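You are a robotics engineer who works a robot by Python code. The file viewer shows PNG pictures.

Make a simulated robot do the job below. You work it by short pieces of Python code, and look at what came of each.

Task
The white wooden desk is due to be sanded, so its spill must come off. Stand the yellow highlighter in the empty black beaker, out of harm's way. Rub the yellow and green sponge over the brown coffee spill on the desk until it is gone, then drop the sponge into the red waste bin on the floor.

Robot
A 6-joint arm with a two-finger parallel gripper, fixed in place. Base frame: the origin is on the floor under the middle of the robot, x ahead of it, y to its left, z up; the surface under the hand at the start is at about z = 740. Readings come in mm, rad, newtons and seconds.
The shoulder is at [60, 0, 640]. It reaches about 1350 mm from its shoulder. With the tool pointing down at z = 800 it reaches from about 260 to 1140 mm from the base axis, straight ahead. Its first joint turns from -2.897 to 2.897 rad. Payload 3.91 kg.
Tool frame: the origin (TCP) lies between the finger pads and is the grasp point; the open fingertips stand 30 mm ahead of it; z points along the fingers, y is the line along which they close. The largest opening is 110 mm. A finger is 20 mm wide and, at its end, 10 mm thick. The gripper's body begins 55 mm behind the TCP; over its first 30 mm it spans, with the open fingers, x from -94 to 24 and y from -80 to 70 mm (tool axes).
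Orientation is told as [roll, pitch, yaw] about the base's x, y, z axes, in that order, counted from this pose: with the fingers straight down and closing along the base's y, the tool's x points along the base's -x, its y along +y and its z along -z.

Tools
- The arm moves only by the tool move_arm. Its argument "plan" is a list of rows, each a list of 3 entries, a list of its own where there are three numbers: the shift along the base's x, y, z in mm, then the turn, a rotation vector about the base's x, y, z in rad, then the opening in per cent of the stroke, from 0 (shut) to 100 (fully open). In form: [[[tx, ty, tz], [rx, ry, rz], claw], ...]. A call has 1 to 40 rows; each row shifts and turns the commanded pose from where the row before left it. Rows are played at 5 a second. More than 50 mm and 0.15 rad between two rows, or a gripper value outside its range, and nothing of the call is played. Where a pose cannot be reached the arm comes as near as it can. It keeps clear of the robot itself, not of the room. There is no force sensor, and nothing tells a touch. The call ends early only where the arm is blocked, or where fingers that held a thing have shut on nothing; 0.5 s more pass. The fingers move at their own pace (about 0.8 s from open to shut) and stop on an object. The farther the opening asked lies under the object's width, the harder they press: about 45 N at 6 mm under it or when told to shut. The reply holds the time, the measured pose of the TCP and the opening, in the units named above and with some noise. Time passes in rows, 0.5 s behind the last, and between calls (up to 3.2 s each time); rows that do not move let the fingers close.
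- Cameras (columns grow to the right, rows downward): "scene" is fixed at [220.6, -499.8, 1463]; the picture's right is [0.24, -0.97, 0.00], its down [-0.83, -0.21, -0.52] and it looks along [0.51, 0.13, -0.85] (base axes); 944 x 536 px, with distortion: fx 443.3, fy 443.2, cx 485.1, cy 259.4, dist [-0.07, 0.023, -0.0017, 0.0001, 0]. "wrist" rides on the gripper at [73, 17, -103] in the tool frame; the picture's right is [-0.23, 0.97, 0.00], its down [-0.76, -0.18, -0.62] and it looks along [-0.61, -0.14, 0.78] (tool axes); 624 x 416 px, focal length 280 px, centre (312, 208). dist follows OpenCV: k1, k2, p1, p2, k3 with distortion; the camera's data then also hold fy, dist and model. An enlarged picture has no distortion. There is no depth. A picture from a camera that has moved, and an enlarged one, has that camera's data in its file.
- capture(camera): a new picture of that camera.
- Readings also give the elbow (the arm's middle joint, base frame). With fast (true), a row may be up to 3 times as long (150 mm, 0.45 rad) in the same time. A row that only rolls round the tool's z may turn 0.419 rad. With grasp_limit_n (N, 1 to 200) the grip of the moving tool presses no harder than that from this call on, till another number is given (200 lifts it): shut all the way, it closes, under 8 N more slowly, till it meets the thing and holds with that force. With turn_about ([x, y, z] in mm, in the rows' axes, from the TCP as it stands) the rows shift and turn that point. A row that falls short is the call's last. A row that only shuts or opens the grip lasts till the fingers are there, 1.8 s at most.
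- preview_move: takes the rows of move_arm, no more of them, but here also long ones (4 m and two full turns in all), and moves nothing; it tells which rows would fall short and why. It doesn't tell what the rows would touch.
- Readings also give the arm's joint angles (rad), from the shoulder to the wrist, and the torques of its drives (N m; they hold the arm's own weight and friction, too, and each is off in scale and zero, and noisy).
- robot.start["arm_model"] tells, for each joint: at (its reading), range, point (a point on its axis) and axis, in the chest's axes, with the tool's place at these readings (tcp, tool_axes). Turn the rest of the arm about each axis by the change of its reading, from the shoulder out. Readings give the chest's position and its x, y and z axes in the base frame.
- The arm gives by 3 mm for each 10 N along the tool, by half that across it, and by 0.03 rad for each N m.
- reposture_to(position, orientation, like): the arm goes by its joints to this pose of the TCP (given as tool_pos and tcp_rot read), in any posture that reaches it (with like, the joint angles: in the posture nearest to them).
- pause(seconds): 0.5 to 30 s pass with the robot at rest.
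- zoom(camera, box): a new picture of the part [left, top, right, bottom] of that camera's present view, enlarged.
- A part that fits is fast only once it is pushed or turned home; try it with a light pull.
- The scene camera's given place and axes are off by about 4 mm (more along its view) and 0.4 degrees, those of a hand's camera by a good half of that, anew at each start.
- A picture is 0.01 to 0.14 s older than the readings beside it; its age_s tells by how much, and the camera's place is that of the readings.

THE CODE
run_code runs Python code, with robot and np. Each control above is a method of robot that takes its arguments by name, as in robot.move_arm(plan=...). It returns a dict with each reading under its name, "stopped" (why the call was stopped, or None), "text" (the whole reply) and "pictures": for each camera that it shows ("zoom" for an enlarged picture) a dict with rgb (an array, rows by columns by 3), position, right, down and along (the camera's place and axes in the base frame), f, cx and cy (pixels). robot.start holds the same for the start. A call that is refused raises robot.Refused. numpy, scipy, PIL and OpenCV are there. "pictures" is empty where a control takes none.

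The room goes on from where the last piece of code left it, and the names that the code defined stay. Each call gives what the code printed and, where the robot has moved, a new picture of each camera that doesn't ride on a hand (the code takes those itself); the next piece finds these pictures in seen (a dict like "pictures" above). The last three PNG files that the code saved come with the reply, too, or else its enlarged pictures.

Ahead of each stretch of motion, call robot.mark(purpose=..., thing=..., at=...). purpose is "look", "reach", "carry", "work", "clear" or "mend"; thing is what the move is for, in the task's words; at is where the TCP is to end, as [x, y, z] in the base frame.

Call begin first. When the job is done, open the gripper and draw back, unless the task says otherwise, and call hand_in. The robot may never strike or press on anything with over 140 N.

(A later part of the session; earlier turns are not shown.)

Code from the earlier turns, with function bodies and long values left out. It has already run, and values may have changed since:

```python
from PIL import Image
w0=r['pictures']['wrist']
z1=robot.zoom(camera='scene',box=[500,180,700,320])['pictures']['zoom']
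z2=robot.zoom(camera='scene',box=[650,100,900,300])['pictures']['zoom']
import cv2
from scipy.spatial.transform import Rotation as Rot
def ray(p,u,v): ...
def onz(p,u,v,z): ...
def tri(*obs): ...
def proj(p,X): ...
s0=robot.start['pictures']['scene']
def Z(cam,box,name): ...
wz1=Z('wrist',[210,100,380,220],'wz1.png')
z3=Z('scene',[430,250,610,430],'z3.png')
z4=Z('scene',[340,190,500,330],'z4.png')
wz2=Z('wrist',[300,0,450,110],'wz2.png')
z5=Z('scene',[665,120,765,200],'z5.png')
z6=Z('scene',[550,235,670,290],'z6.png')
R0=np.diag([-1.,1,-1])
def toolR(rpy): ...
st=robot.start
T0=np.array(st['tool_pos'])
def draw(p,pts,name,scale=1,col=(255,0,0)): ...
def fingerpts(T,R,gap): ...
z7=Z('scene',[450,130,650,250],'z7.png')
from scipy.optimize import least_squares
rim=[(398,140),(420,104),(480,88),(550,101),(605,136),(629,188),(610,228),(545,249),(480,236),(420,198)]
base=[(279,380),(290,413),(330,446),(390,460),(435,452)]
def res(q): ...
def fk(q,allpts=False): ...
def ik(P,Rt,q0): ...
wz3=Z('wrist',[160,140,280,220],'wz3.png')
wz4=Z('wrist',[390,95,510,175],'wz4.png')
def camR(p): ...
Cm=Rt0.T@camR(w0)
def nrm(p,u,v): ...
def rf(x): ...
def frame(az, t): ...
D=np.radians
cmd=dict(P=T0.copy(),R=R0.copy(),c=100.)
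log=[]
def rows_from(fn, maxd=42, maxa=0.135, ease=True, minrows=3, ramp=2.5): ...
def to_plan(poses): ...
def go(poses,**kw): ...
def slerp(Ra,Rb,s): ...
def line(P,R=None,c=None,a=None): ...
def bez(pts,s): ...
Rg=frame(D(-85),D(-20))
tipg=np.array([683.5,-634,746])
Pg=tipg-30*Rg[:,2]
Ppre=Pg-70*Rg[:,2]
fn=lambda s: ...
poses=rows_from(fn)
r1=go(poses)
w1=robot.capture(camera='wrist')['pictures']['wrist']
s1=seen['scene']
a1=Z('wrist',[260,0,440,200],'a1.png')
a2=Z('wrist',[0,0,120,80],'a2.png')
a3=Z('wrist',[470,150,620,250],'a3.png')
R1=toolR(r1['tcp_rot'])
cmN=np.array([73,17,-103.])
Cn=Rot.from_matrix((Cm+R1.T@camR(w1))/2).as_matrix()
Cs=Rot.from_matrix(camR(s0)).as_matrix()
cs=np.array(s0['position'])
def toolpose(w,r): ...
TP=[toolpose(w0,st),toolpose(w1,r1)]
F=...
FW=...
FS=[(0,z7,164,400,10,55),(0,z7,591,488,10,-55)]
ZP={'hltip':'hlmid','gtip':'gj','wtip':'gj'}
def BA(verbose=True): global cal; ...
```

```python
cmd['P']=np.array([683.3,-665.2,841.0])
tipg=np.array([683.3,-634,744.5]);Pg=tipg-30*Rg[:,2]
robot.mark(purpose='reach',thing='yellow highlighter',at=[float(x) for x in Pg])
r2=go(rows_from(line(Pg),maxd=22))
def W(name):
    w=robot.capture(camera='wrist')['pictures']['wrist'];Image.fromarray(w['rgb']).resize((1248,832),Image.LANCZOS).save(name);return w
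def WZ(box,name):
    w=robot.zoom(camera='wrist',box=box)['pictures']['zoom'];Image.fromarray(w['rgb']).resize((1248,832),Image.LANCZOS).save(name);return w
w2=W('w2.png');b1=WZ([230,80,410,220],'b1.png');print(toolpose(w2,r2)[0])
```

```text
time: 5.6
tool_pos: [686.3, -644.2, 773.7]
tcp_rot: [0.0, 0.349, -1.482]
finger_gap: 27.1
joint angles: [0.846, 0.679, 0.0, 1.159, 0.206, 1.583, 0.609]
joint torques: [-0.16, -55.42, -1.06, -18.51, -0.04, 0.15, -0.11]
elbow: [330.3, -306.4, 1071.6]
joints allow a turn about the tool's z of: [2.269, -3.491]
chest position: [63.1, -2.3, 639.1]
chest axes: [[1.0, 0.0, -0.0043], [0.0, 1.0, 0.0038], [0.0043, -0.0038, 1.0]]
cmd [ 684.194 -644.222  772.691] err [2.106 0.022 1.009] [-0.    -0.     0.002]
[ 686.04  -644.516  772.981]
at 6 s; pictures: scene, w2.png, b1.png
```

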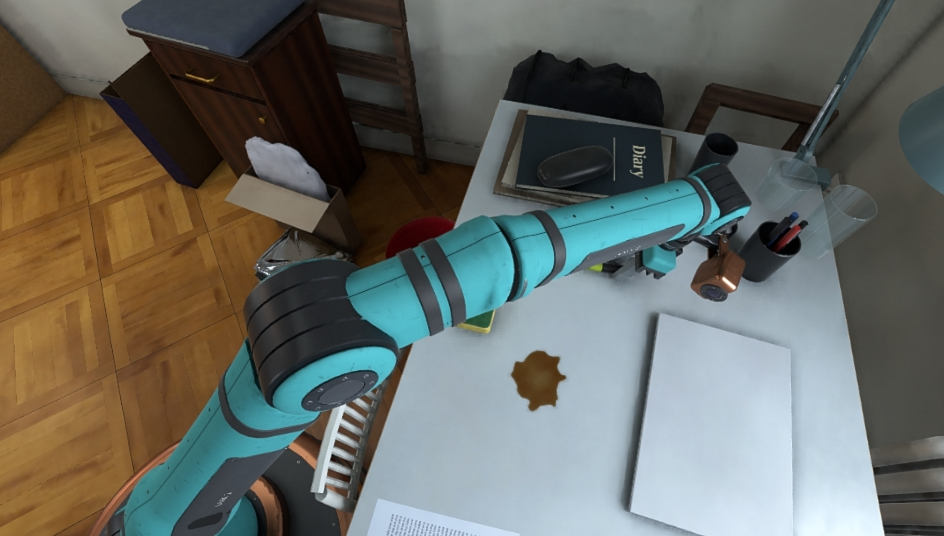

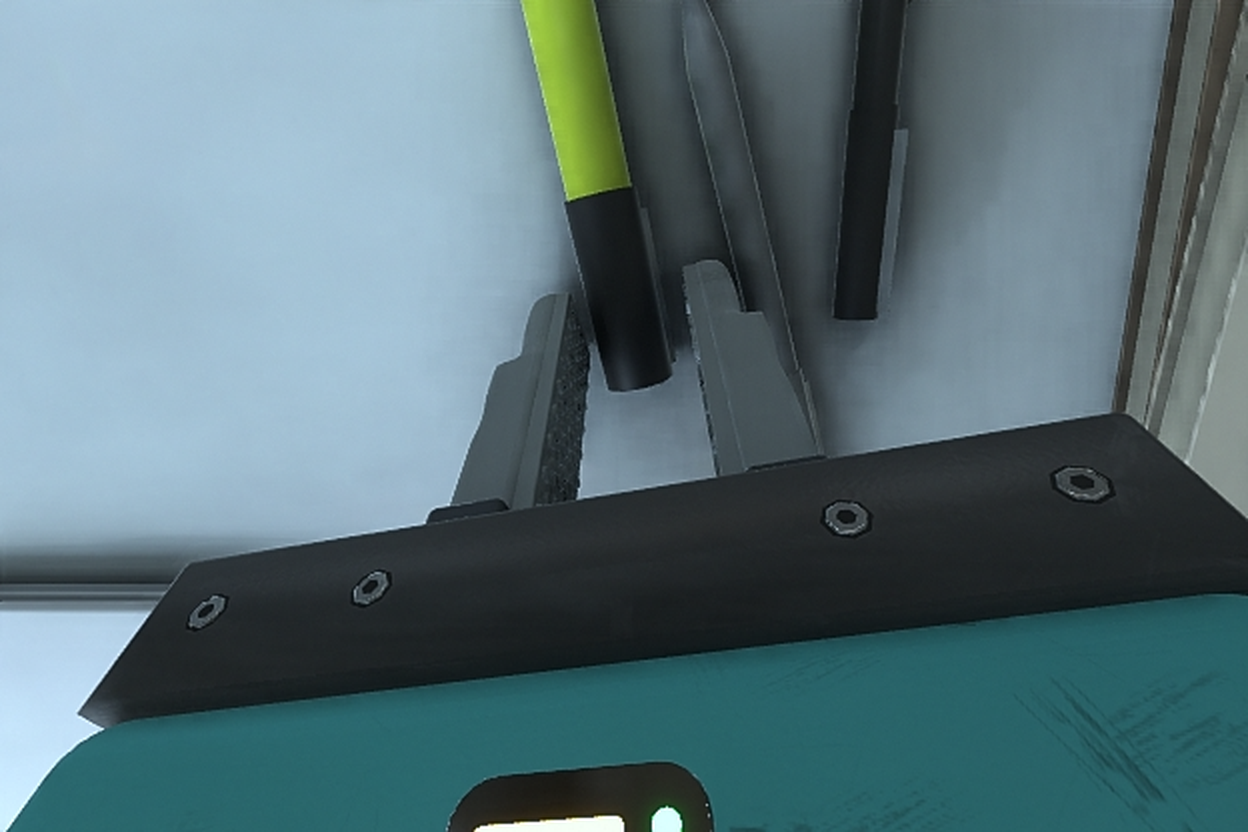

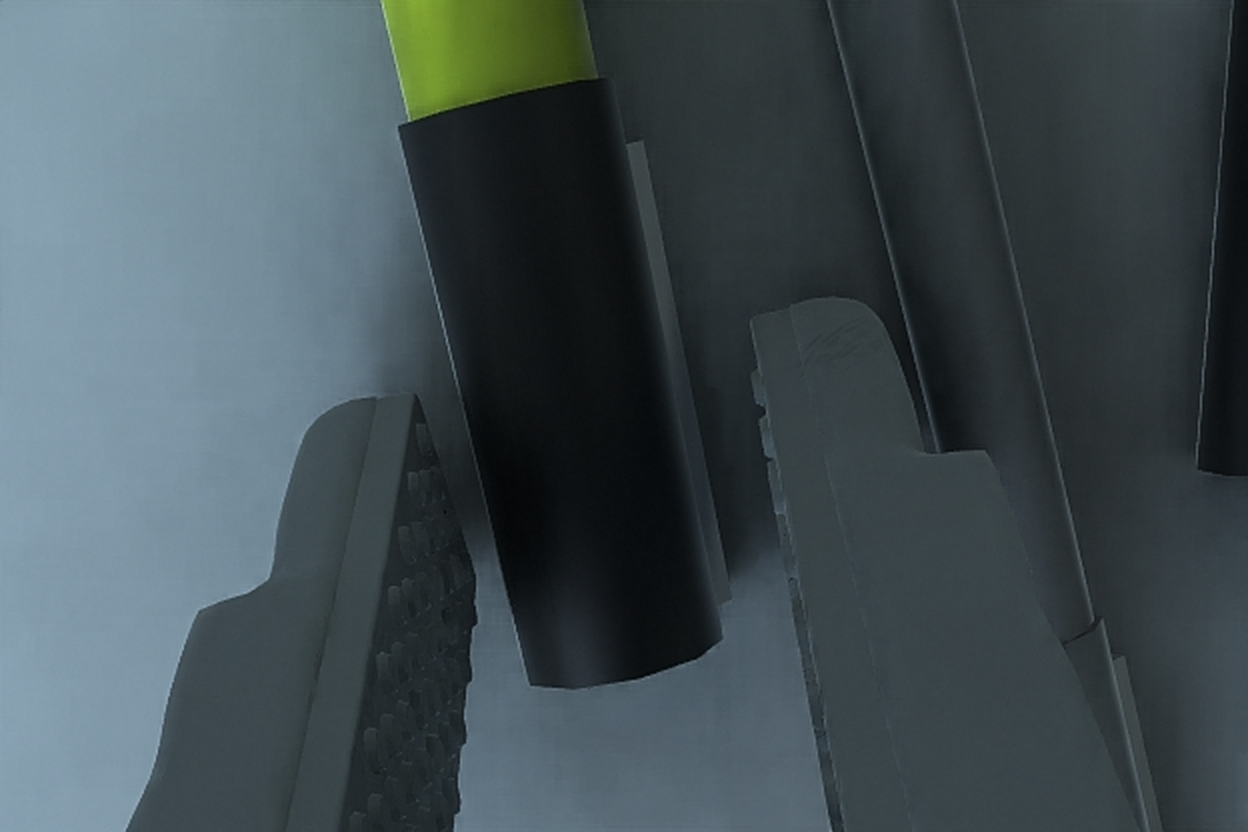

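```python
TP.append(toolpose(w2,r2))
F['hlmid'].append((2,b1,(398+608)/4,(126+79)/4));F['hlend'].append((2,b1,(530+722)/4,(685+639)/4))
F['bend'].append((2,w2,855/2,318/2))
BA()
T,R=cal['tp'][2]
for k in('hlend','hlmid','hltip'):print(k,R.T@(cal['X'][k]-T))
```

```text
scene [-0.3    0.794  3.885 -0.    -0.005 -0.005] mount [-3.927 -3.226  2.229 -0.002 -0.003 -0.     1.012]
[[ 0.117 -0.178  0.136 -0.    -0.     0.   ]
 [ 0.114  0.188 -0.047  0.     0.    -0.001]
 [-0.225 -0.026 -0.003 -0.    -0.    -0.   ]]
rms 0.46540045717892126 max 2.278216976658772
hlmid [ 680.42  -604.717  748.014] [0.736 0.71  1.706]
hlend [ 684.598 -652.033  748.359] [0.739 0.805 1.755]
gj [ 721.11  -654.612  744.957] [0.882 0.847 2.114]
bend [ 740.3   -641.875  745.349] [0.963 0.819 2.189]
spA [ 491.704 -559.037  739.336] [1.071 0.952 1.603]
spB [ 459.736 -574.834  739.026] [1.129 0.93  1.62 ]
diary [ 830.997 -705.344  787.844] [5.45  2.842 6.65 ]
book2 [ 804.308 -708.166  766.718] [2.76  1.901 4.429]
hltip [ 673.497 -529.672  747.923] [1.227 0.892 1.967]
wtip [ 764.558 -443.388  744.972] [1.799 1.102 2.336]
gtip [ 705.018 -559.722  744.782] [1.432 1.184 2.337]
hlend [-15.322  -1.879  20.626]
hlmid [29.203 -1.86  37.177]
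hltip [100.002  -2.127  63.006]
at 6 s; pictures: none, as the robot has not moved
```

```python
Pg2=cmd['P']+np.array([-1.2,0,-0.7])
r3=go([(Pg2,Rg,0),(Pg2,Rg,0),(Pg2,Rg,0)],grasp_limit_n=25)
b2=WZ([230,80,410,220],'b2.png')
def fixs(p):
    q=dict(p);o,C=cal['cams']['s'];q.update(position=o,right=C[:,0],down=C[:,1],along=C[:,2]);return q
def fixw(p,r):
    T,R=toolpose(p,r);q=dict(p);C=R@cal['m'][1];q.update(position=T+R@cal['m'][0],right=C[:,0],down=C[:,1],along=C[:,2]);return q
DZ=739.2
z5f=fixs(z5)
def res(q):
    x,y,r,h,rb=q
    return [np.hypot(*(onz(z5f,u,v,DZ+h)[:2]-[x,y]))-r for u,v in rim]+[np.hypot(*(onz(z5f,u,v,DZ)[:2]-[x,y]))-rb for u,v in base]
s=least_squares(res,[975,-815,33,95,32]);print(s.x,s.fun);BK=s.x
th=np.linspace(0,6.28,40)
draw(z5f,[[BK[0]+r_*np.cos(t),BK[1]+r_*np.sin(t),DZ+h] for t in th for r_,h in((BK[2],BK[3]),(BK[4],0))],'bk.png')
print('ink',onz(fixs(z2),305,365,DZ),'cup',onz(fixs(z2),412,435,DZ),'case',onz(fixs(s1),575,165,810),onz(fixs(s1),612,160,810))
```

```text
time: 6.8
tool_pos: [685.0, -645.7, 774.1]
tcp_rot: [-0.002, 0.35, -1.482]
finger_gap: 16.1
joint angles: [0.848, 0.679, 0.0, 1.161, 0.204, 1.585, 0.607]
joint torques: [0.01, -54.23, -0.71, -18.67, -0.08, 0.27, -0.11]
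elbow: [330.3, -306.4, 1071.6]
joints allow a turn about the tool's z of: [2.269, -3.491]
chest position: [63.0, -2.3, 639.1]
chest axes: [[1.0, 0.0, -0.0043], [0.0, 1.0, 0.0038], [0.0043, -0.0038, 1.0]]
cmd [ 682.994 -644.222  771.991] err [ 2.006 -1.478  2.109] [0.001 0.002 0.002]
[ 964.786 -793.312   34.027  101.721   29.379] [-0.601 -0.249 -0.286  0.213  0.493 -0.074 -0.089  0.432  0.071  0.09
  0.266  0.596  0.19  -0.807 -0.246]
ink [ 815.676 -824.045  739.2  ] cup [ 770.078 -899.604  739.2  ] case [ 863.358 -517.662  810.   ] [ 896.011 -588.059  810.   ]
at 7 s; pictures: scene, b2.png, bk.png
```

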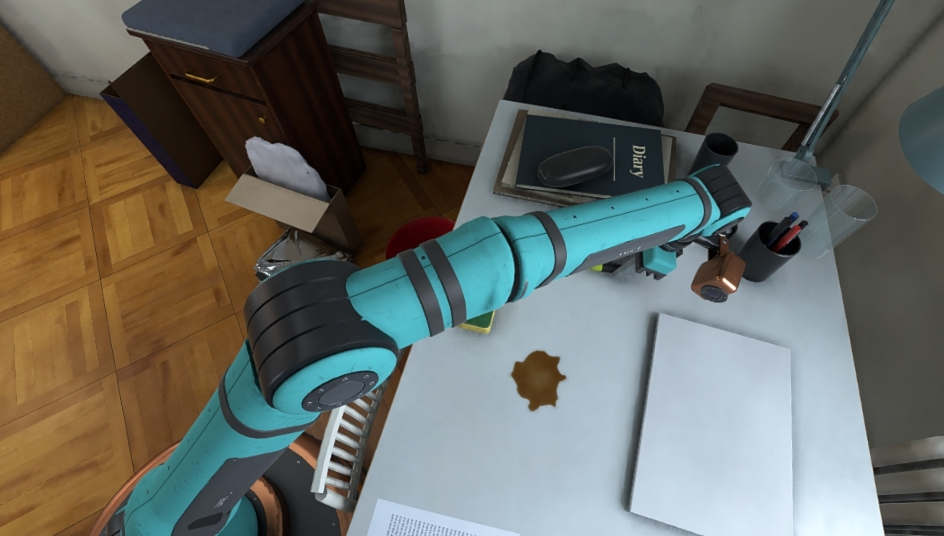

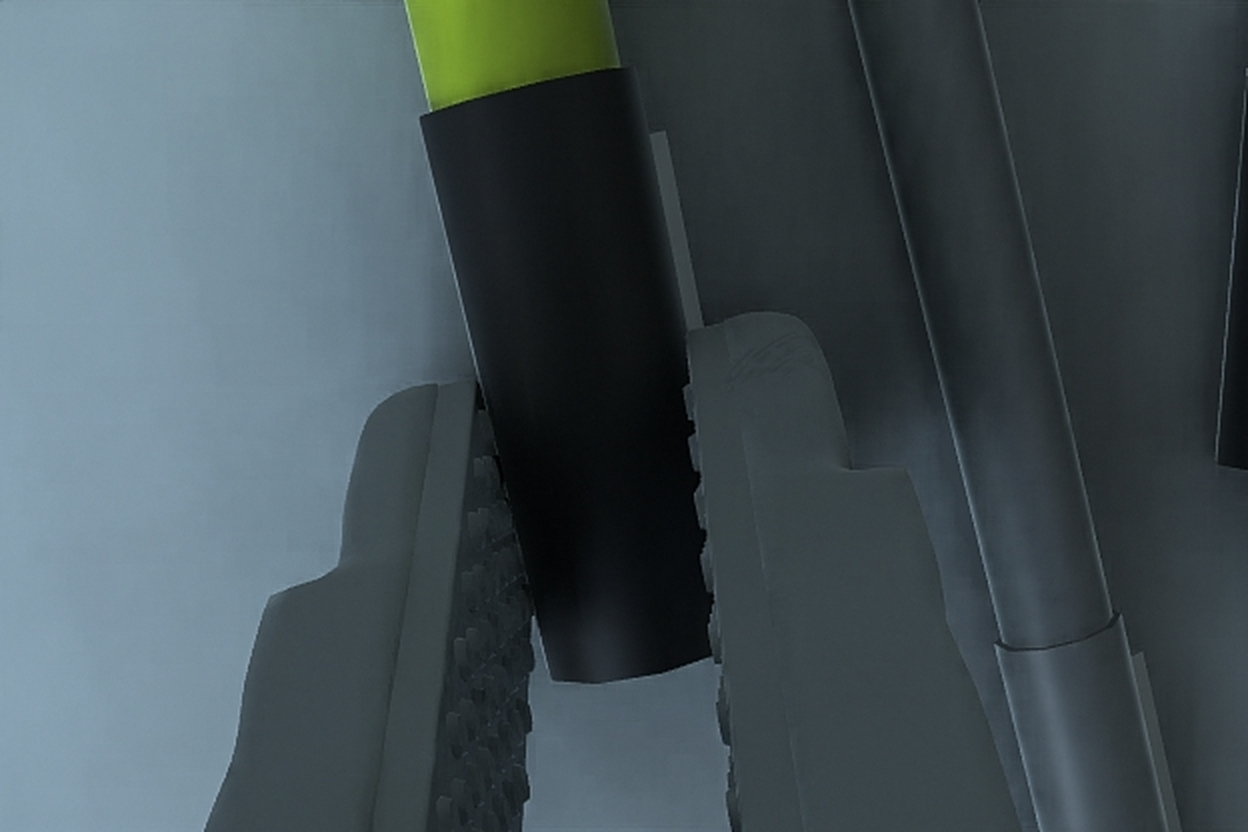

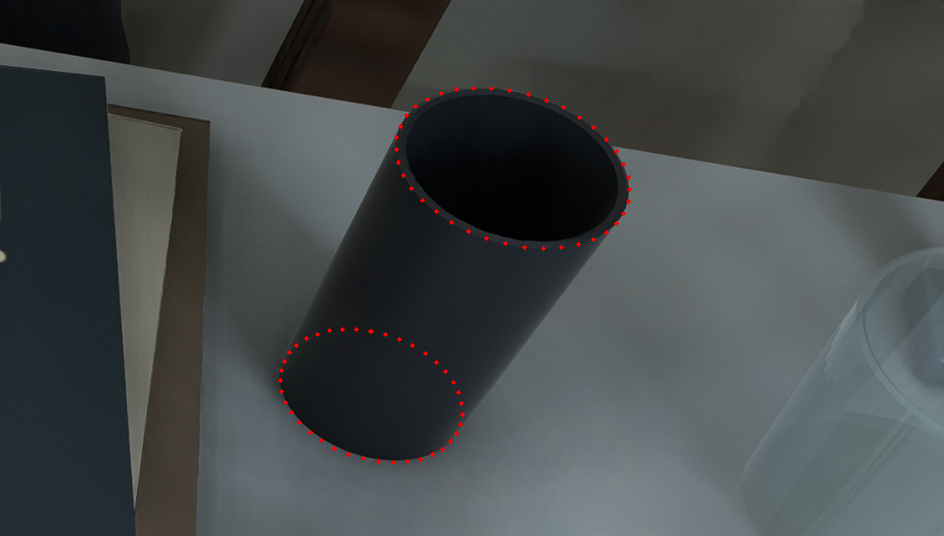

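```python
cmd['P']=cmd['P']+np.array([1.5,-.5,.7])
G=np.array([0,0,26.]);HT=np.array([100,0,62.7])
Rr=frame(D(-41.2),D(64))
dh=Rr@(HT-G);print(dh)
Gfin=np.array([BK[0],BK[1],0])-dh*[.5,.5,0];Gfin[2]=747-dh[2]
Gpre=np.array([BK[0],BK[1],0])-dh*[.9,.9,0];Gpre[2]=841+20-dh[2]
G0=cmd['P']+Rg@G
def sm(x): x=np.clip(x,0,1);return x*x*(3-2*x)
def fn(s):
    u=np.clip((s-.06)/.9,0,1);u=.6*u+.4*sm(u)
    R=slerp(Rg,Rr,u);g=bez([G0,G0+[0,0,170],Gpre+[-110,85,40],Gpre],s);return g-R@G,R,0
poses=rows_from(fn,maxd=38,maxa=.125,ramp=3);q=r3['joint angles']
for P,R,c in poses:
    q,e=ik(P,R,q);print(P.round(),'tip',(P+R@HT).round(),'cam',(P+R@[98,14,-105]).round(),'blk',(P+R@[-94,-80,-110]).round(),q.round(2),round(e,1))
print(robot.preview_move(plan=to_plan(poses))['text']);print(Gfin,Gpre,ik(Gfin-Rr@G,Rr,q))
```

```text
[  -8.165    7.148 -105.968]
[ 685. -645.  785.] tip [ 675. -530.  760.] cam [ 694. -588.  917.] blk [ 616. -777.  856.] [0.85 0.69 0.   1.13 0.2  1.6  0.61] 0.0
[ 687. -646.  809.] tip [ 677. -531.  783.] cam [ 695. -587.  941.] blk [ 619. -778.  882.] [0.84 0.68 0.   1.1  0.2  1.63 0.62] 0.0
[ 695. -647.  845.] tip [ 681. -536.  809.] cam [ 695. -578.  971.] blk [ 629. -776.  926.] [0.83 0.65 0.   1.08 0.17 1.6  0.59] 0.0
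[ 707. -651.  877.] tip [ 691. -545.  829.] cam [ 697. -569.  995.] blk [ 642. -774.  966.] [0.82 0.63 0.   1.05 0.14 1.54 0.55] 0.0
[ 721. -656.  901.] tip [ 703. -555.  842.] cam [ 701. -563. 1010.] blk [ 657. -772. 1000.] [0.8  0.61 0.   1.03 0.1  1.47 0.51] 0.0
[ 736. -661.  922.] tip [ 716. -568.  852.] cam [ 707. -560. 1020.] blk [ 672. -770. 1028.] [0.79 0.6  0.   1.02 0.07 1.4  0.48] 0.0
[ 753. -668.  939.] tip [ 732. -583.  860.] cam [ 714. -558. 1025.] blk [ 688. -769. 1053.] [0.78 0.59 0.   1.01 0.04 1.31 0.44] 0.0
[ 770. -675.  954.] tip [ 750. -600.  865.] cam [ 721. -560. 1026.] blk [ 703. -767. 1073.] [0.76 0.58 0.   1.01 0.02 1.22 0.4 ] 0.0
[ 788. -683.  966.] tip [ 769. -618.  869.] cam [ 731. -564. 1024.] blk [ 719. -766. 1091.] [ 0.75  0.58  0.    1.   -0.    1.12  0.36] 0.0
[ 807. -692.  975.] tip [ 791. -638.  872.] cam [ 742. -571. 1018.] blk [ 735. -766. 1105.] [ 0.74  0.58  0.    1.   -0.02  1.02  0.32] 0.0
[ 827. -702.  983.] tip [ 814. -659.  874.] cam [ 754. -581. 1010.] blk [ 752. -767. 1116.] [ 0.73  0.59  0.    0.99 -0.04  0.91  0.28] 0.0
[ 848. -714.  988.] tip [ 839. -682.  875.] cam [ 769. -594. 1000.] blk [ 770. -768. 1123.] [ 0.73  0.6   0.    0.99 -0.05  0.8   0.24] 0.0
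[ 871. -727.  991.] tip [ 867. -708.  875.] cam [ 787. -611.  987.] blk [ 788. -772. 1127.] [ 0.72  0.63  0.    0.97 -0.05  0.68  0.18] 0.0
[ 897. -743.  991.] tip [ 898. -735.  873.] cam [ 808. -632.  971.] blk [ 809. -779. 1126.] [ 0.72  0.67  0.    0.94 -0.05  0.57  0.12] 0.0
[ 926. -763.  987.] tip [ 933. -766.  869.] cam [ 833. -658.  951.] blk [ 832. -789. 1121.] [ 0.72  0.72  0.    0.88 -0.02  0.47  0.04] 0.0
[ 945. -777.  981.] tip [ 955. -785.  864.] cam [ 851. -676.  939.] blk [ 849. -799. 1114.] [ 0.72  0.77  0.    0.82  0.    0.44 -0.  ] 0.0
[ 955. -784.  978.] tip [ 964. -793.  861.] cam [ 860. -683.  936.] blk [ 858. -807. 1111.] [ 0.72  0.8   0.    0.76  0.    0.46 -0.  ] 0.0
every row is in reach
[ 968.869 -796.885  852.968] [ 972.134 -799.744  966.968] (array([ 0.72 ,  0.797,  0.   ,  0.981,  0.003,  0.247, -0.004]), np.float64(2.1462970292195992e-13))
at 7 s; pictures: scene
```

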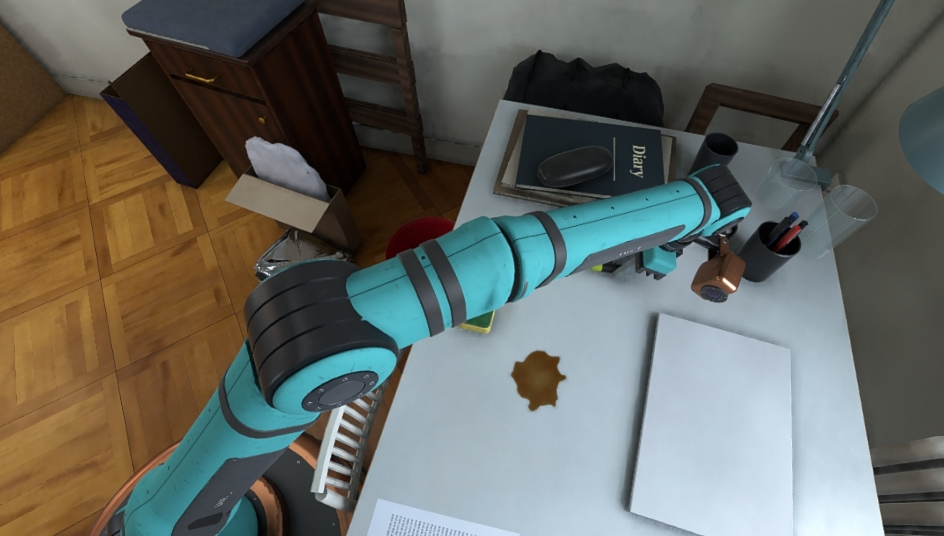

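```python
robot.mark(purpose='carry',thing='yellow highlighter',at=[float(x) for x in Gfin-Rr@G])
r4=go(poses)
w4=W('w4.png');b4=WZ([230,80,410,220],'b4.png')
c4=Z('scene',[660,70,830,200],'c4.png')
T,R=toolpose(w4,r4);draw(fixs(c4),[T+R@HT,T+R@G,[BK[0],BK[1],841]],'c4.png');print(T+R@HT)
```

```text
time: 10.8
tool_pos: [956.3, -781.6, 979.1]
tcp_rot: [-0.006, -1.117, -0.718]
finger_gap: 16.1
joint angles: [0.717, 0.782, 0.0, 0.785, -0.014, 0.449, 0.012]
joint torques: [0.57, -60.61, -1.94, -20.5, -0.19, -1.25, -0.22]
elbow: [400.9, -297.0, 1030.7]
joints allow a turn about the tool's z of: [2.967, -2.967]
chest position: [64.1, -2.2, 639.2]
chest axes: [[1.0, 0.0, -0.0051], [0.0, 1.0, 0.0036], [0.0051, -0.0036, 1.0]]
cmd [ 954.552 -784.352  978.365] err [1.748 2.752 0.735] [-0.002  0.002 -0.004]
[ 965.145 -791.212  860.537]
at 11 s; pictures: scene, w4.png, b4.png, c4.png
```

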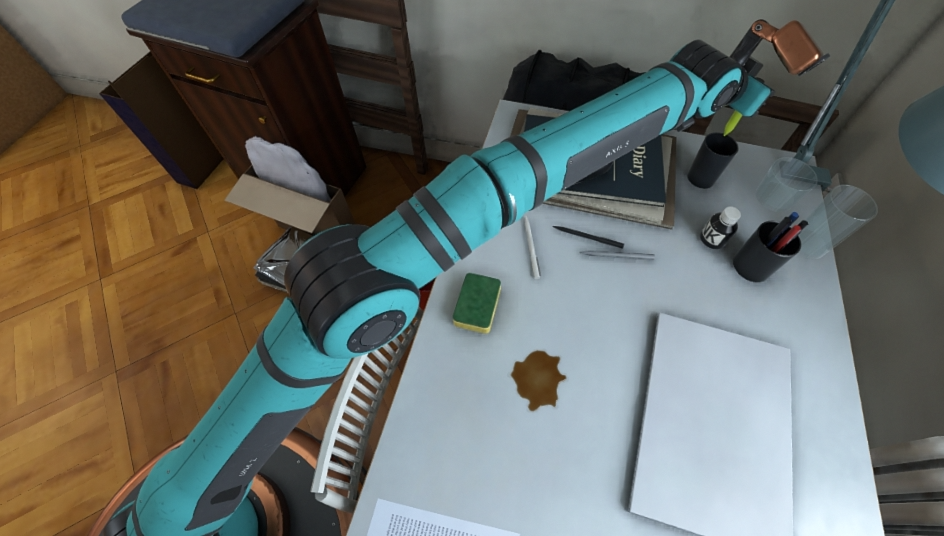

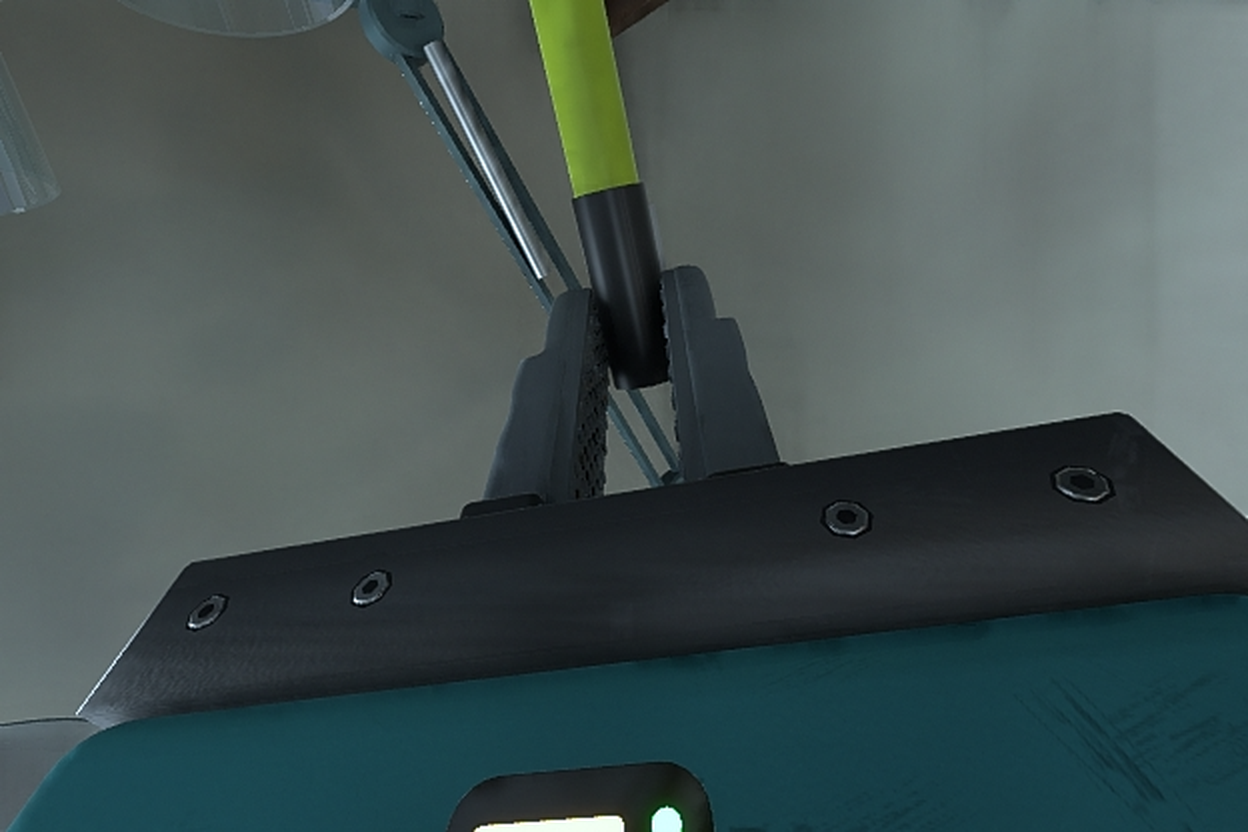

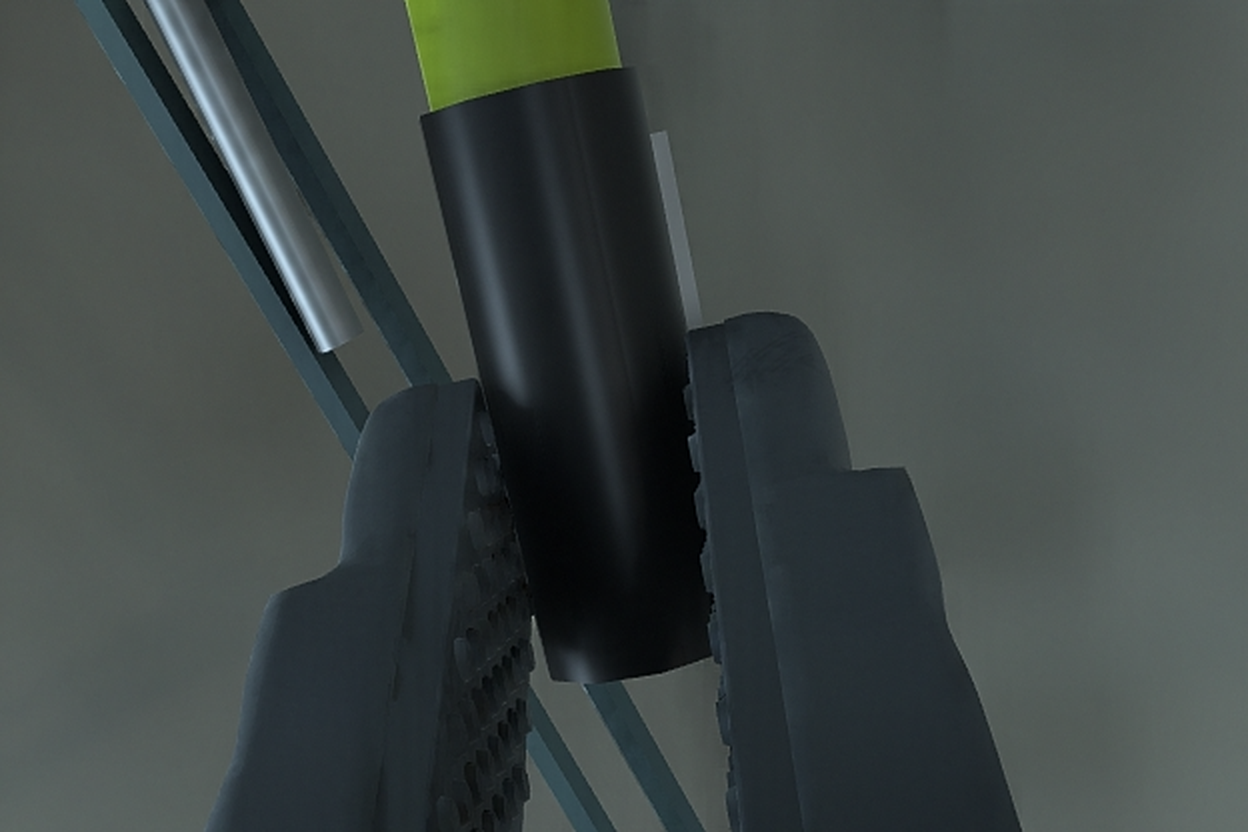

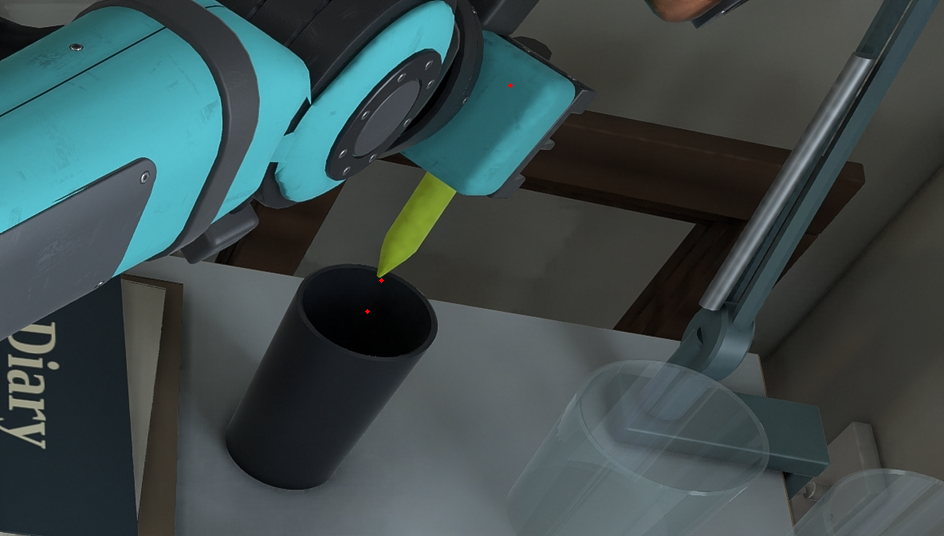

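```python
cmd['P']=cmd['P']+np.array([1.2,2,.5])
Pfin=Gfin-Rr@G
r5=go(rows_from(line(Pfin),maxd=26))
w5=W('w5.png')
draw(fixw(w5,r5),[[BK[0]+BK[2]*np.cos(t),BK[1]+BK[2]*np.sin(t),841] for t in th],'w5.png',2)
c5=Z('scene',[640,70,830,230],'c5.png')
```

```text
time: 12.7
tool_pos: [951.0, -782.8, 863.2]
tcp_rot: [-0.006, -1.117, -0.718]
finger_gap: 16.1
joint angles: [0.721, 0.782, 0.0, 0.995, -0.007, 0.241, 0.007]
joint torques: [-0.08, -60.99, -1.58, -20.18, -0.31, -1.23, -0.22]
elbow: [397.9, -297.6, 1029.7]
joints allow a turn about the tool's z of: [2.967, -2.967]
chest position: [64.0, -2.3, 639.2]
chest axes: [[1.0, 0.0, -0.0051], [0.0, 1.0, 0.0037], [0.0051, -0.0037, 1.0]]
cmd [ 951.286 -781.493  864.365] err [-0.286 -1.307 -1.165] [-0.002  0.002 -0.004]
at 13 s; pictures: scene, w5.png, c5.png
```

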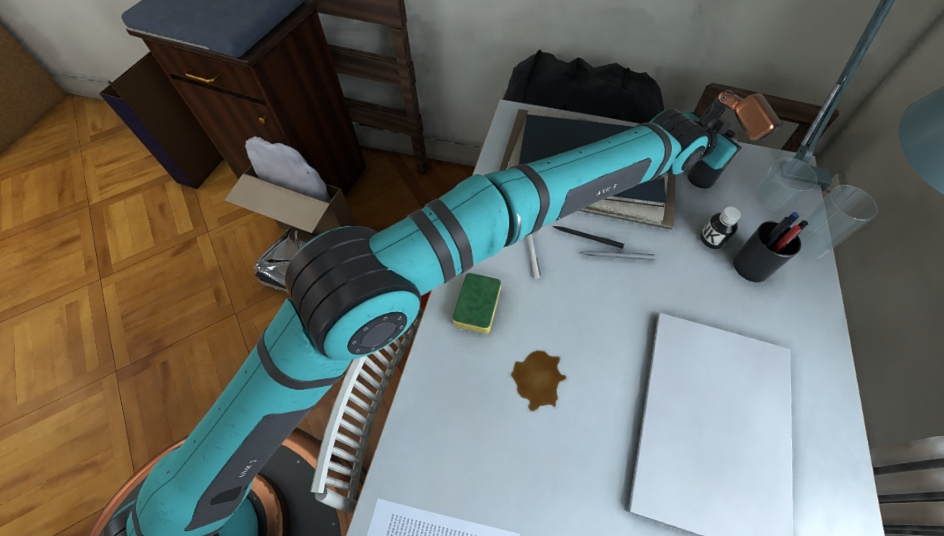

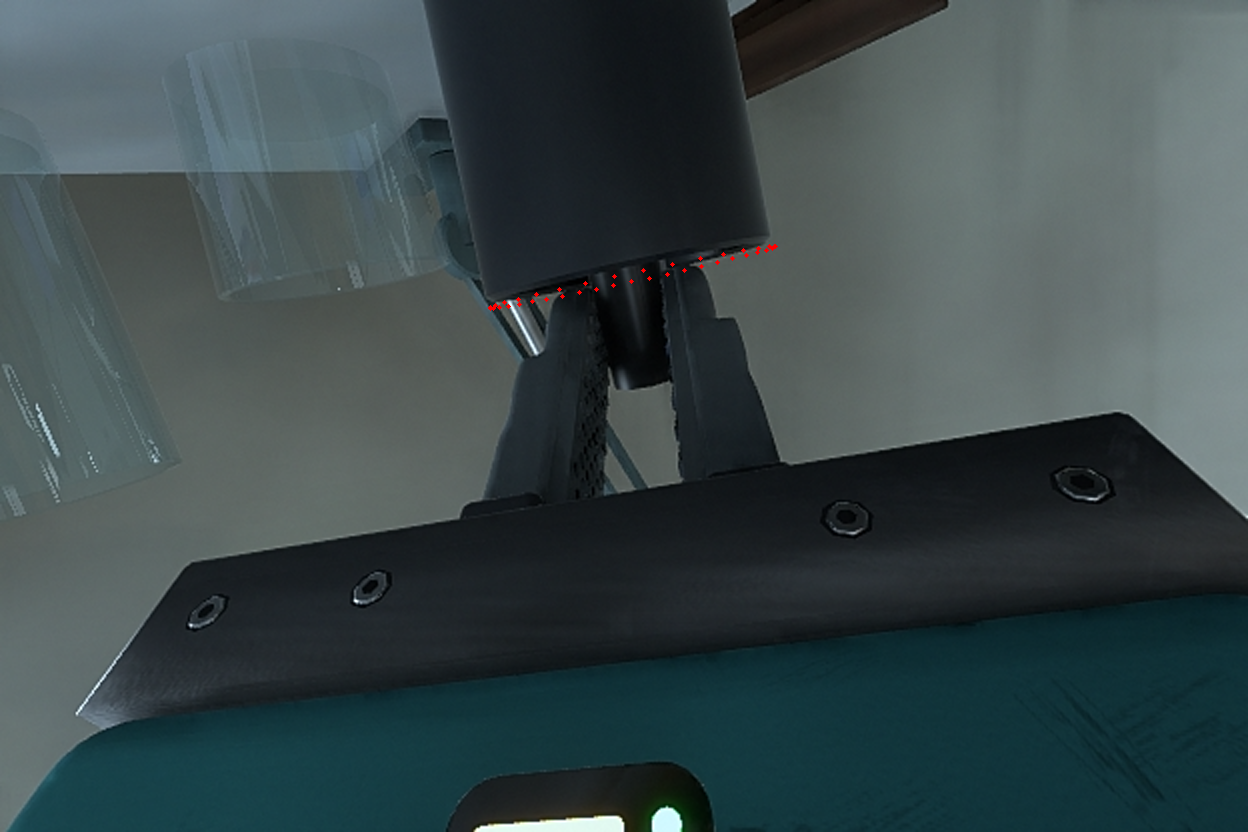

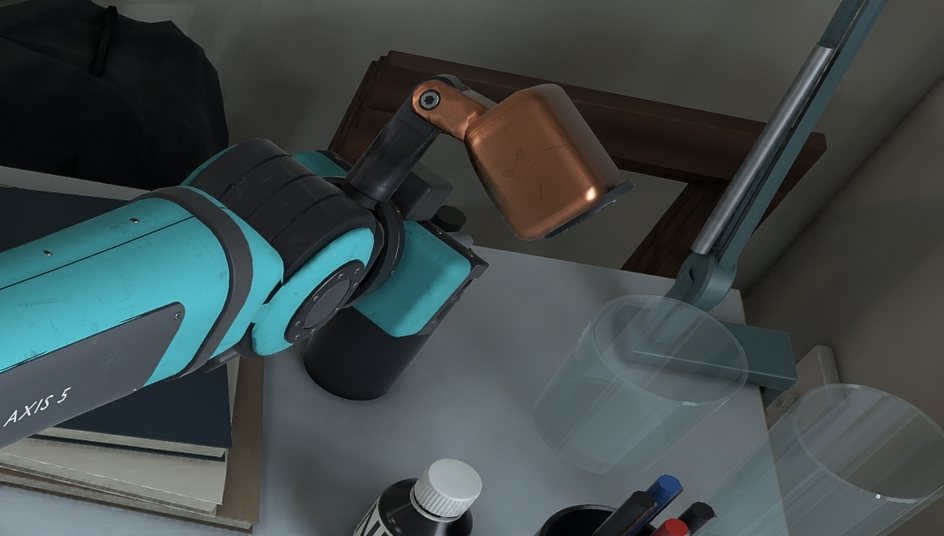

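```python
z3f=fixs(z3);wz2f=fixw(wz2,st);z4f=fixs(z4);s0f=fixs(s0);w0f=fixw(w0,st)
print('bottom front',onz(z3f,283,226,DZ),onz(z3f,368,245,DZ))
for h in (28,32):
    print(h,[onz(z3f,u,v,DZ+h)[:2].round(1) for u,v in[(325,67),(405,85),(414,97),(381,222),(368,229),(283,209),(274,197),(311,76)]])
    print(h,[onz(wz2f,u,v,DZ+h)[:2].round(1) for u,v in[(385,341),(250,373),(227,350),(192,105),(210,77),(365,33),(393,55),(404,315)]])
def spillmask(p):
    a=p['rgb'].astype(int);return (a[...,0]-a[...,2]>15)
m=spillmask(z3);m[:280]=0;m[:,:400]=0;m[:,700:]=0
cn=max(cv2.findContours(m.astype(np.uint8),cv2.RETR_EXTERNAL,cv2.CHAIN_APPROX_NONE)[0],key=len)[:,0]
SP=np.array([onz(z3f,u,v,DZ) for u,v in cn]);print('spill',SP.min(0),SP.max(0),SP.mean(0))
print('desk edge',onz(z3f,254,0,DZ),onz(z3f,68,534,DZ),onz(s0f,502,100,DZ))
print('laptop',onz(s0f,659,313,755),onz(s0f,630,511,755),'paper',onz(s0f,378,499,DZ),onz(s0f,518,534,DZ))
print('white pen',onz(z3f,520,82,745))
for z in(780,850,900):print('chair',z,onz(z4f,386,383,z),onz(z4f,413,404,z),onz(s0f,311,490,z))
print('chair post',tri((z4f,415,408),(w0f,480,5)))
brim=[(607,124),(570,109),(520,103),(460,110),(400,142),(362,185),(343,250),(352,305),(385,350),(440,378),(510,387)]
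wrim=[(wz2f,545,305),(wz2f,590,300),(wz2f,622,303),(fixw(wz4,st),456,0),(fixw(wz4,st),472,50),(fixw(wz4,st),473,110),(fixw(wz4,st),460,160),(fixw(wz4,st),440,197)]
def rb(q): return [np.hypot(*(onz(z4f,u,v,q[3])[:2]-q[:2]))-q[2] for u,v in brim]+[np.hypot(*(onz(p,u,v,q[3])[:2]-q[:2]))-q[2] for p,u,v in wrim]
s=least_squares(rb,[950,-180,130,300]);print('bin',s.x,s.fun)
d1=Z('scene',[430,255,530,345],'d1.png')
d2=Z('scene',[490,335,590,425],'d2.png')
```

```text
bottom front [ 501.676 -374.092  739.2  ] [ 502.588 -426.092  739.2  ]
28 [array([ 597.7, -374.4]), array([ 597.6, -425. ]), array([ 590.9, -432.2]), array([ 507.1, -432.7]), array([ 501.1, -426.5]), array([ 500.9, -376. ]), array([ 506.8, -368.8]), array([ 589.5, -367.8])]
28 [array([ 597.7, -375. ]), array([ 597.8, -425.1]), array([ 587.5, -432.4]), array([ 508.2, -432.6]), array([ 502. , -425.7]), array([ 501.7, -376.4]), array([ 509.5, -368. ]), array([ 590. , -367.8])]
32 [array([ 595.5, -375.2]), array([ 595.4, -425.4]), array([ 588.8, -432.6]), array([ 505.4, -433. ]), array([ 499.5, -426.9]), array([ 499.3, -376.7]), array([ 505.1, -369.6]), array([ 587.3, -368.6])]
32 [array([ 596.3, -375.8]), array([ 596.4, -425.5]), array([ 586.2, -432.7]), array([ 507.7, -432.9]), array([ 501.5, -426.1]), array([ 501.2, -377.2]), array([ 509. , -368.9]), array([ 588.7, -368.7])]
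spill [ 393.319 -574.464  739.2  ] [ 496.177 -484.947  739.2  ] [ 445.684 -532.523  739.2  ]
desk edge [ 650.334 -310.525  739.2  ] [ 307.049 -313.537  739.2  ] [1104.697 -314.301  739.2  ]
laptop [ 607.61  -713.559  755.   ] [ 285.74  -692.867  755.   ] paper [ 212.405 -339.266  739.2  ] [ 220.229 -546.3    739.2  ]
white pen [ 629.714 -492.217  745.   ]
chair 780 [ 525.416 -262.804  780.   ] [ 518.397 -278.34   780.   ] [ 198.589 -253.65   780.   ]
chair 850 [ 494.132 -287.163  850.   ] [ 487.836 -301.098  850.   ] [ 200.985 -278.952  850.   ]
chair 900 [ 471.786 -304.562  900.   ] [ 466.007 -317.354  900.   ] [ 202.697 -297.025  900.   ]
chair post (array([ 520.9, -275.8,  773.1]), [1.9, 1.9])
bin [ 917.835 -133.936  143.336  253.589] [-0.951 -0.409 -0.594  2.151  1.138 -0.017 -1.514  0.209  1.261 -0.645
 -0.673  1.712  0.352  0.028 -1.107 -1.479 -0.332  0.802  0.068]
at 13 s; pictures: d1.png, d2.png
```

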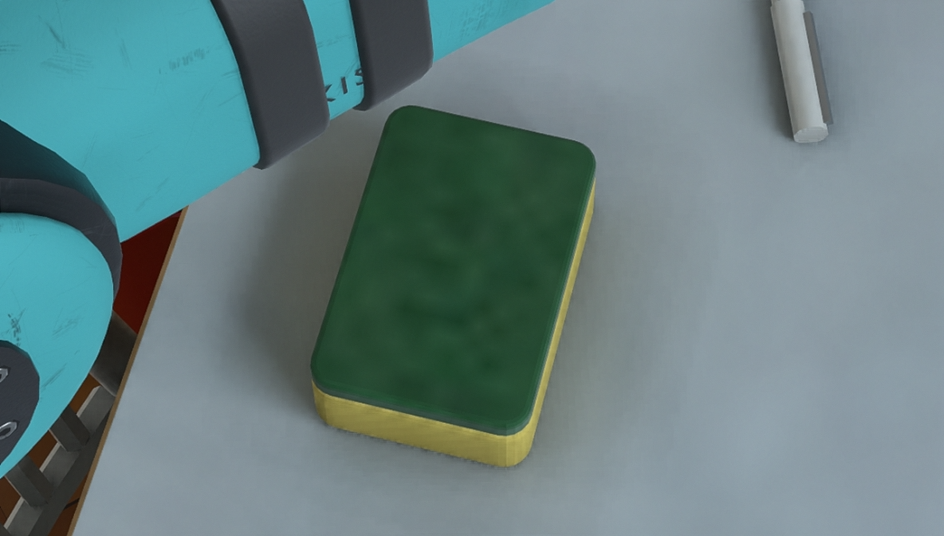

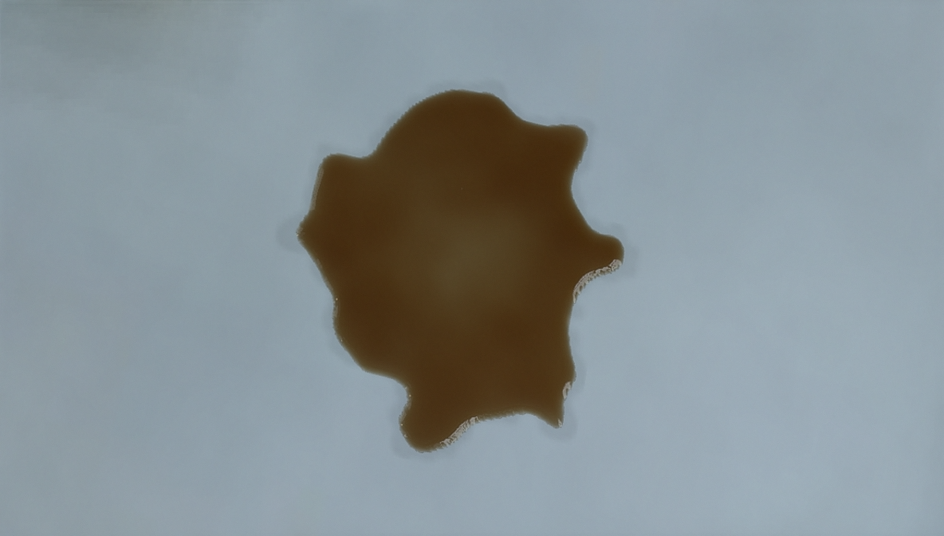

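```python
Pb=cmd['P']-65*Rr[:,2]+[0,0,15]
robot.mark(purpose='clear',thing='yellow highlighter',at=[float(x) for x in Pb])
P0=cmd['P'].copy()
poses=[(P0,Rr,42)]+rows_from(line(Pb,c=55,a=dict(P=P0,R=Rr,c=42)),maxd=30,ramp=2)
r6=go(poses)
w6=W('w6.png')
```

```text
time: 14.5
tool_pos: [907.0, -743.2, 906.8]
tcp_rot: [-0.002, -1.119, -0.718]
finger_gap: 61.3
joint angles: [0.721, 0.646, 0.0, 1.159, -0.014, 0.213, 0.014]
joint torques: [0.39, -54.82, -1.26, -20.12, -0.15, -1.31, -0.32]
elbow: [357.6, -259.0, 1084.7]
joints allow a turn about the tool's z of: [2.967, -2.967]
chest position: [63.9, -2.1, 639.2]
chest axes: [[1.0, 0.0, -0.0048], [0.0, 1.0, 0.0034], [0.0048, -0.0034, 1.0]]
cmd [ 907.328 -743.011  907.859] err [-0.328 -0.189 -1.059] [-0.002 -0.001 -0.001]
at 15 s; pictures: scene, w6.png
```

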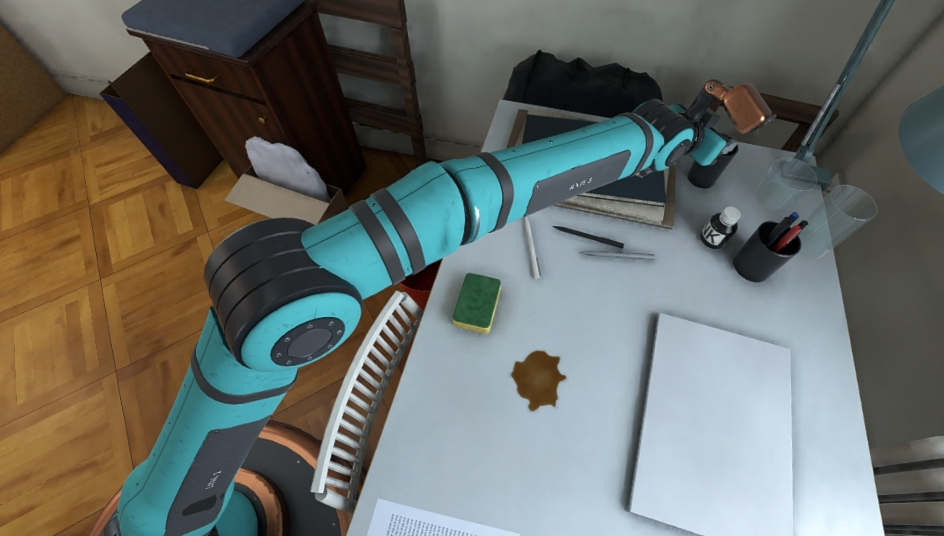

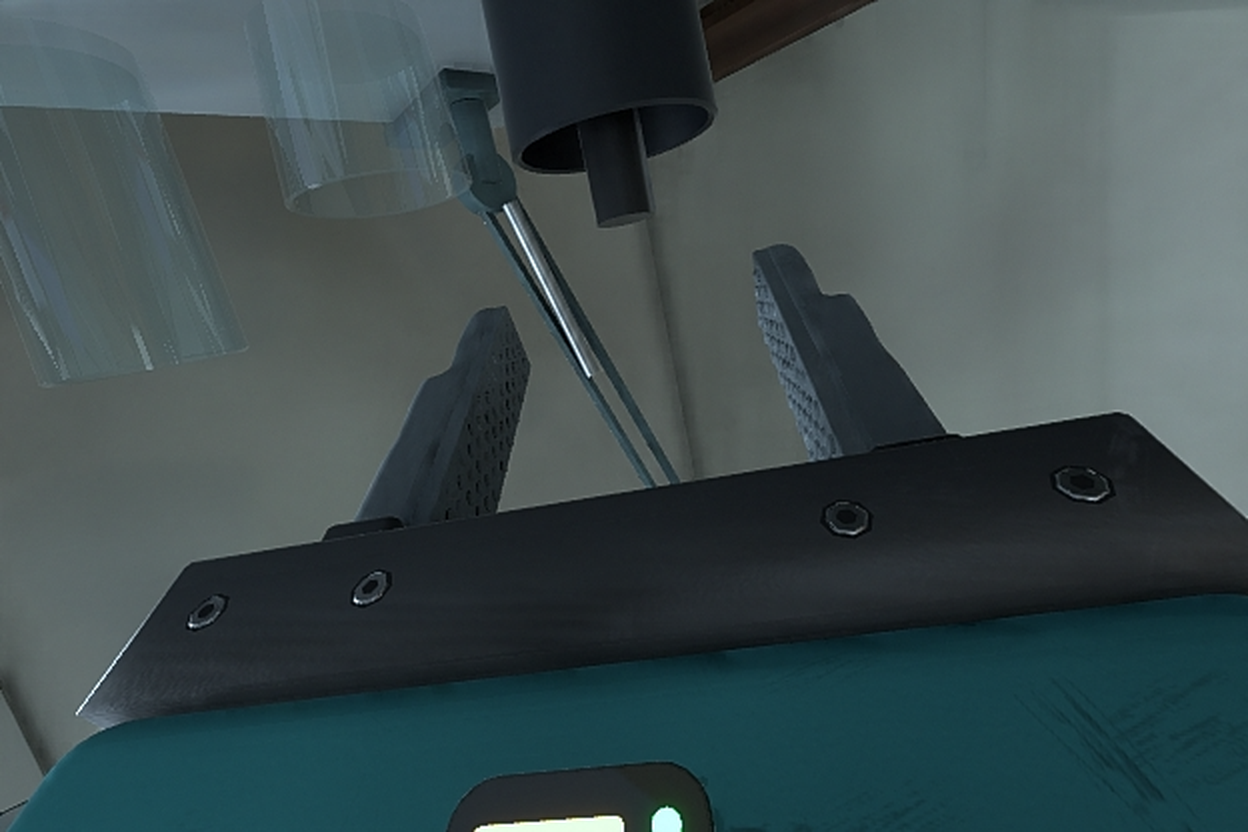

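```python
Ps=np.array([549.5,-400.3,778.5]);Pa=cmd['P'].copy()
def fn(s):
    u=np.clip(s/.78,0,1);u=.7*u+.3*sm(u)
    return bez([Pa,Pa+[-150,120,40],Ps+[0,0,170],Ps+[0,0,60],Ps],s),slerp(Rr,R0,u),55+(86-55)*min(1,s*2)
poses=rows_from(fn,maxd=44,maxa=.135,ramp=4);q=r6['joint angles'];ok=True
for P,R,c in poses:
    q,e=ik(P,R,q);cam=P+R@[98,14,-105];print(P.round(),'cam',cam.round(),q.round(2),round(e,1));ok&=cam[2]>850 and e<1
pv=robot.preview_move(plan=to_plan(poses))['text'];print(pv,ok)
if ok and 'every row' in pv:
    robot.mark(purpose='reach',thing='yellow and green sponge',at=[float(x) for x in Ps])
    r7=go(poses);w7=W('w7.png');e7=Z('scene',[665,110,765,200],'e7.png');e8=Z('scene',[420,240,550,345],'e8.png')
```

```text
[ 899. -736.  910.] cam [ 804. -636.  870.] [ 0.72  0.64  0.    1.17  0.03  0.23 -0.04] 0.0
[ 883. -723.  914.] cam [ 785. -624.  877.] [ 0.72  0.6   0.    1.22  0.08  0.24 -0.11] 0.0
[ 859. -702.  919.] cam [ 757. -605.  888.] [ 0.73  0.55  0.    1.29  0.14  0.28 -0.19] 0.0
[ 827. -674.  924.] cam [ 720. -580.  902.] [ 0.73  0.48  0.    1.37  0.18  0.33 -0.27] 0.0
[ 795. -645.  927.] cam [ 683. -555.  915.] [ 0.74  0.41  0.    1.44  0.21  0.39 -0.34] 0.0
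[ 764. -616.  929.] cam [ 648. -531.  927.] [ 0.74  0.35  0.    1.51  0.21  0.46 -0.39] 0.0
[ 733. -586.  929.] cam [ 613. -507.  939.] [ 0.74  0.3   0.    1.57  0.21  0.54 -0.43] 0.0
[ 703. -556.  927.] cam [ 580. -483.  949.] [ 0.74  0.25  0.    1.62  0.19  0.63 -0.47] 0.0
[ 672. -526.  923.] cam [ 549. -461.  958.] [ 0.74  0.2   0.    1.67  0.17  0.72 -0.51] 0.0
[ 643. -497.  915.] cam [ 520. -440.  965.] [ 0.73  0.16  0.    1.71  0.15  0.82 -0.54] 0.0
[ 615. -468.  903.] cam [ 495. -422.  969.] [ 0.73  0.13  0.    1.75  0.11  0.92 -0.58] 0.0
[ 591. -444.  888.] cam [ 476. -408.  967.] [ 0.72  0.12  0.    1.79  0.08  1.01 -0.62] 0.0
[ 572. -424.  868.] cam [ 464. -399.  960.] [ 0.7   0.12  0.    1.82  0.04  1.09 -0.65] 0.0
[ 558. -409.  841.] cam [ 459. -395.  945.] [ 0.69  0.13  0.    1.85  0.    1.16 -0.69] 0.0
[ 551. -402.  811.] cam [ 453. -388.  916.] [ 0.69  0.13  0.    1.9   0.    1.1  -0.69] 0.0
[ 550. -400.  789.] cam [ 452. -386.  894.] [ 0.69  0.15  0.    1.93  0.    1.06 -0.69] 0.0
[ 550. -400.  778.] cam [ 452. -386.  884.] [ 0.69  0.15  0.    1.94  0.    1.04 -0.69] 0.0
every row is in reach True
time: 20.2
tool_pos: [547.9, -400.8, 779.9]
tcp_rot: [0.003, -0.002, -0.001]
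finger_gap: 94.1
joint angles: [0.689, 0.145, 0.0, 1.95, 0.005, 1.047, -0.689]
joint torques: [0.27, -28.61, -1.7, -17.68, -0.2, -0.33, -0.13]
elbow: [160.0, -83.4, 1217.6]
joints allow a turn about the tool's z of: [3.665, -2.269]
chest position: [62.1, -0.1, 638.7]
chest axes: [[1.0, 0.0, -0.003], [0.0, 1.0, 0.0017], [0.003, -0.0017, 1.0]]
cmd [ 549.5 -400.3  778.5] err [-1.6 -0.5  1.4] [ 0.003 -0.002 -0.001]
at 20 s; pictures: scene, w7.png, e7.png, e8.png
```

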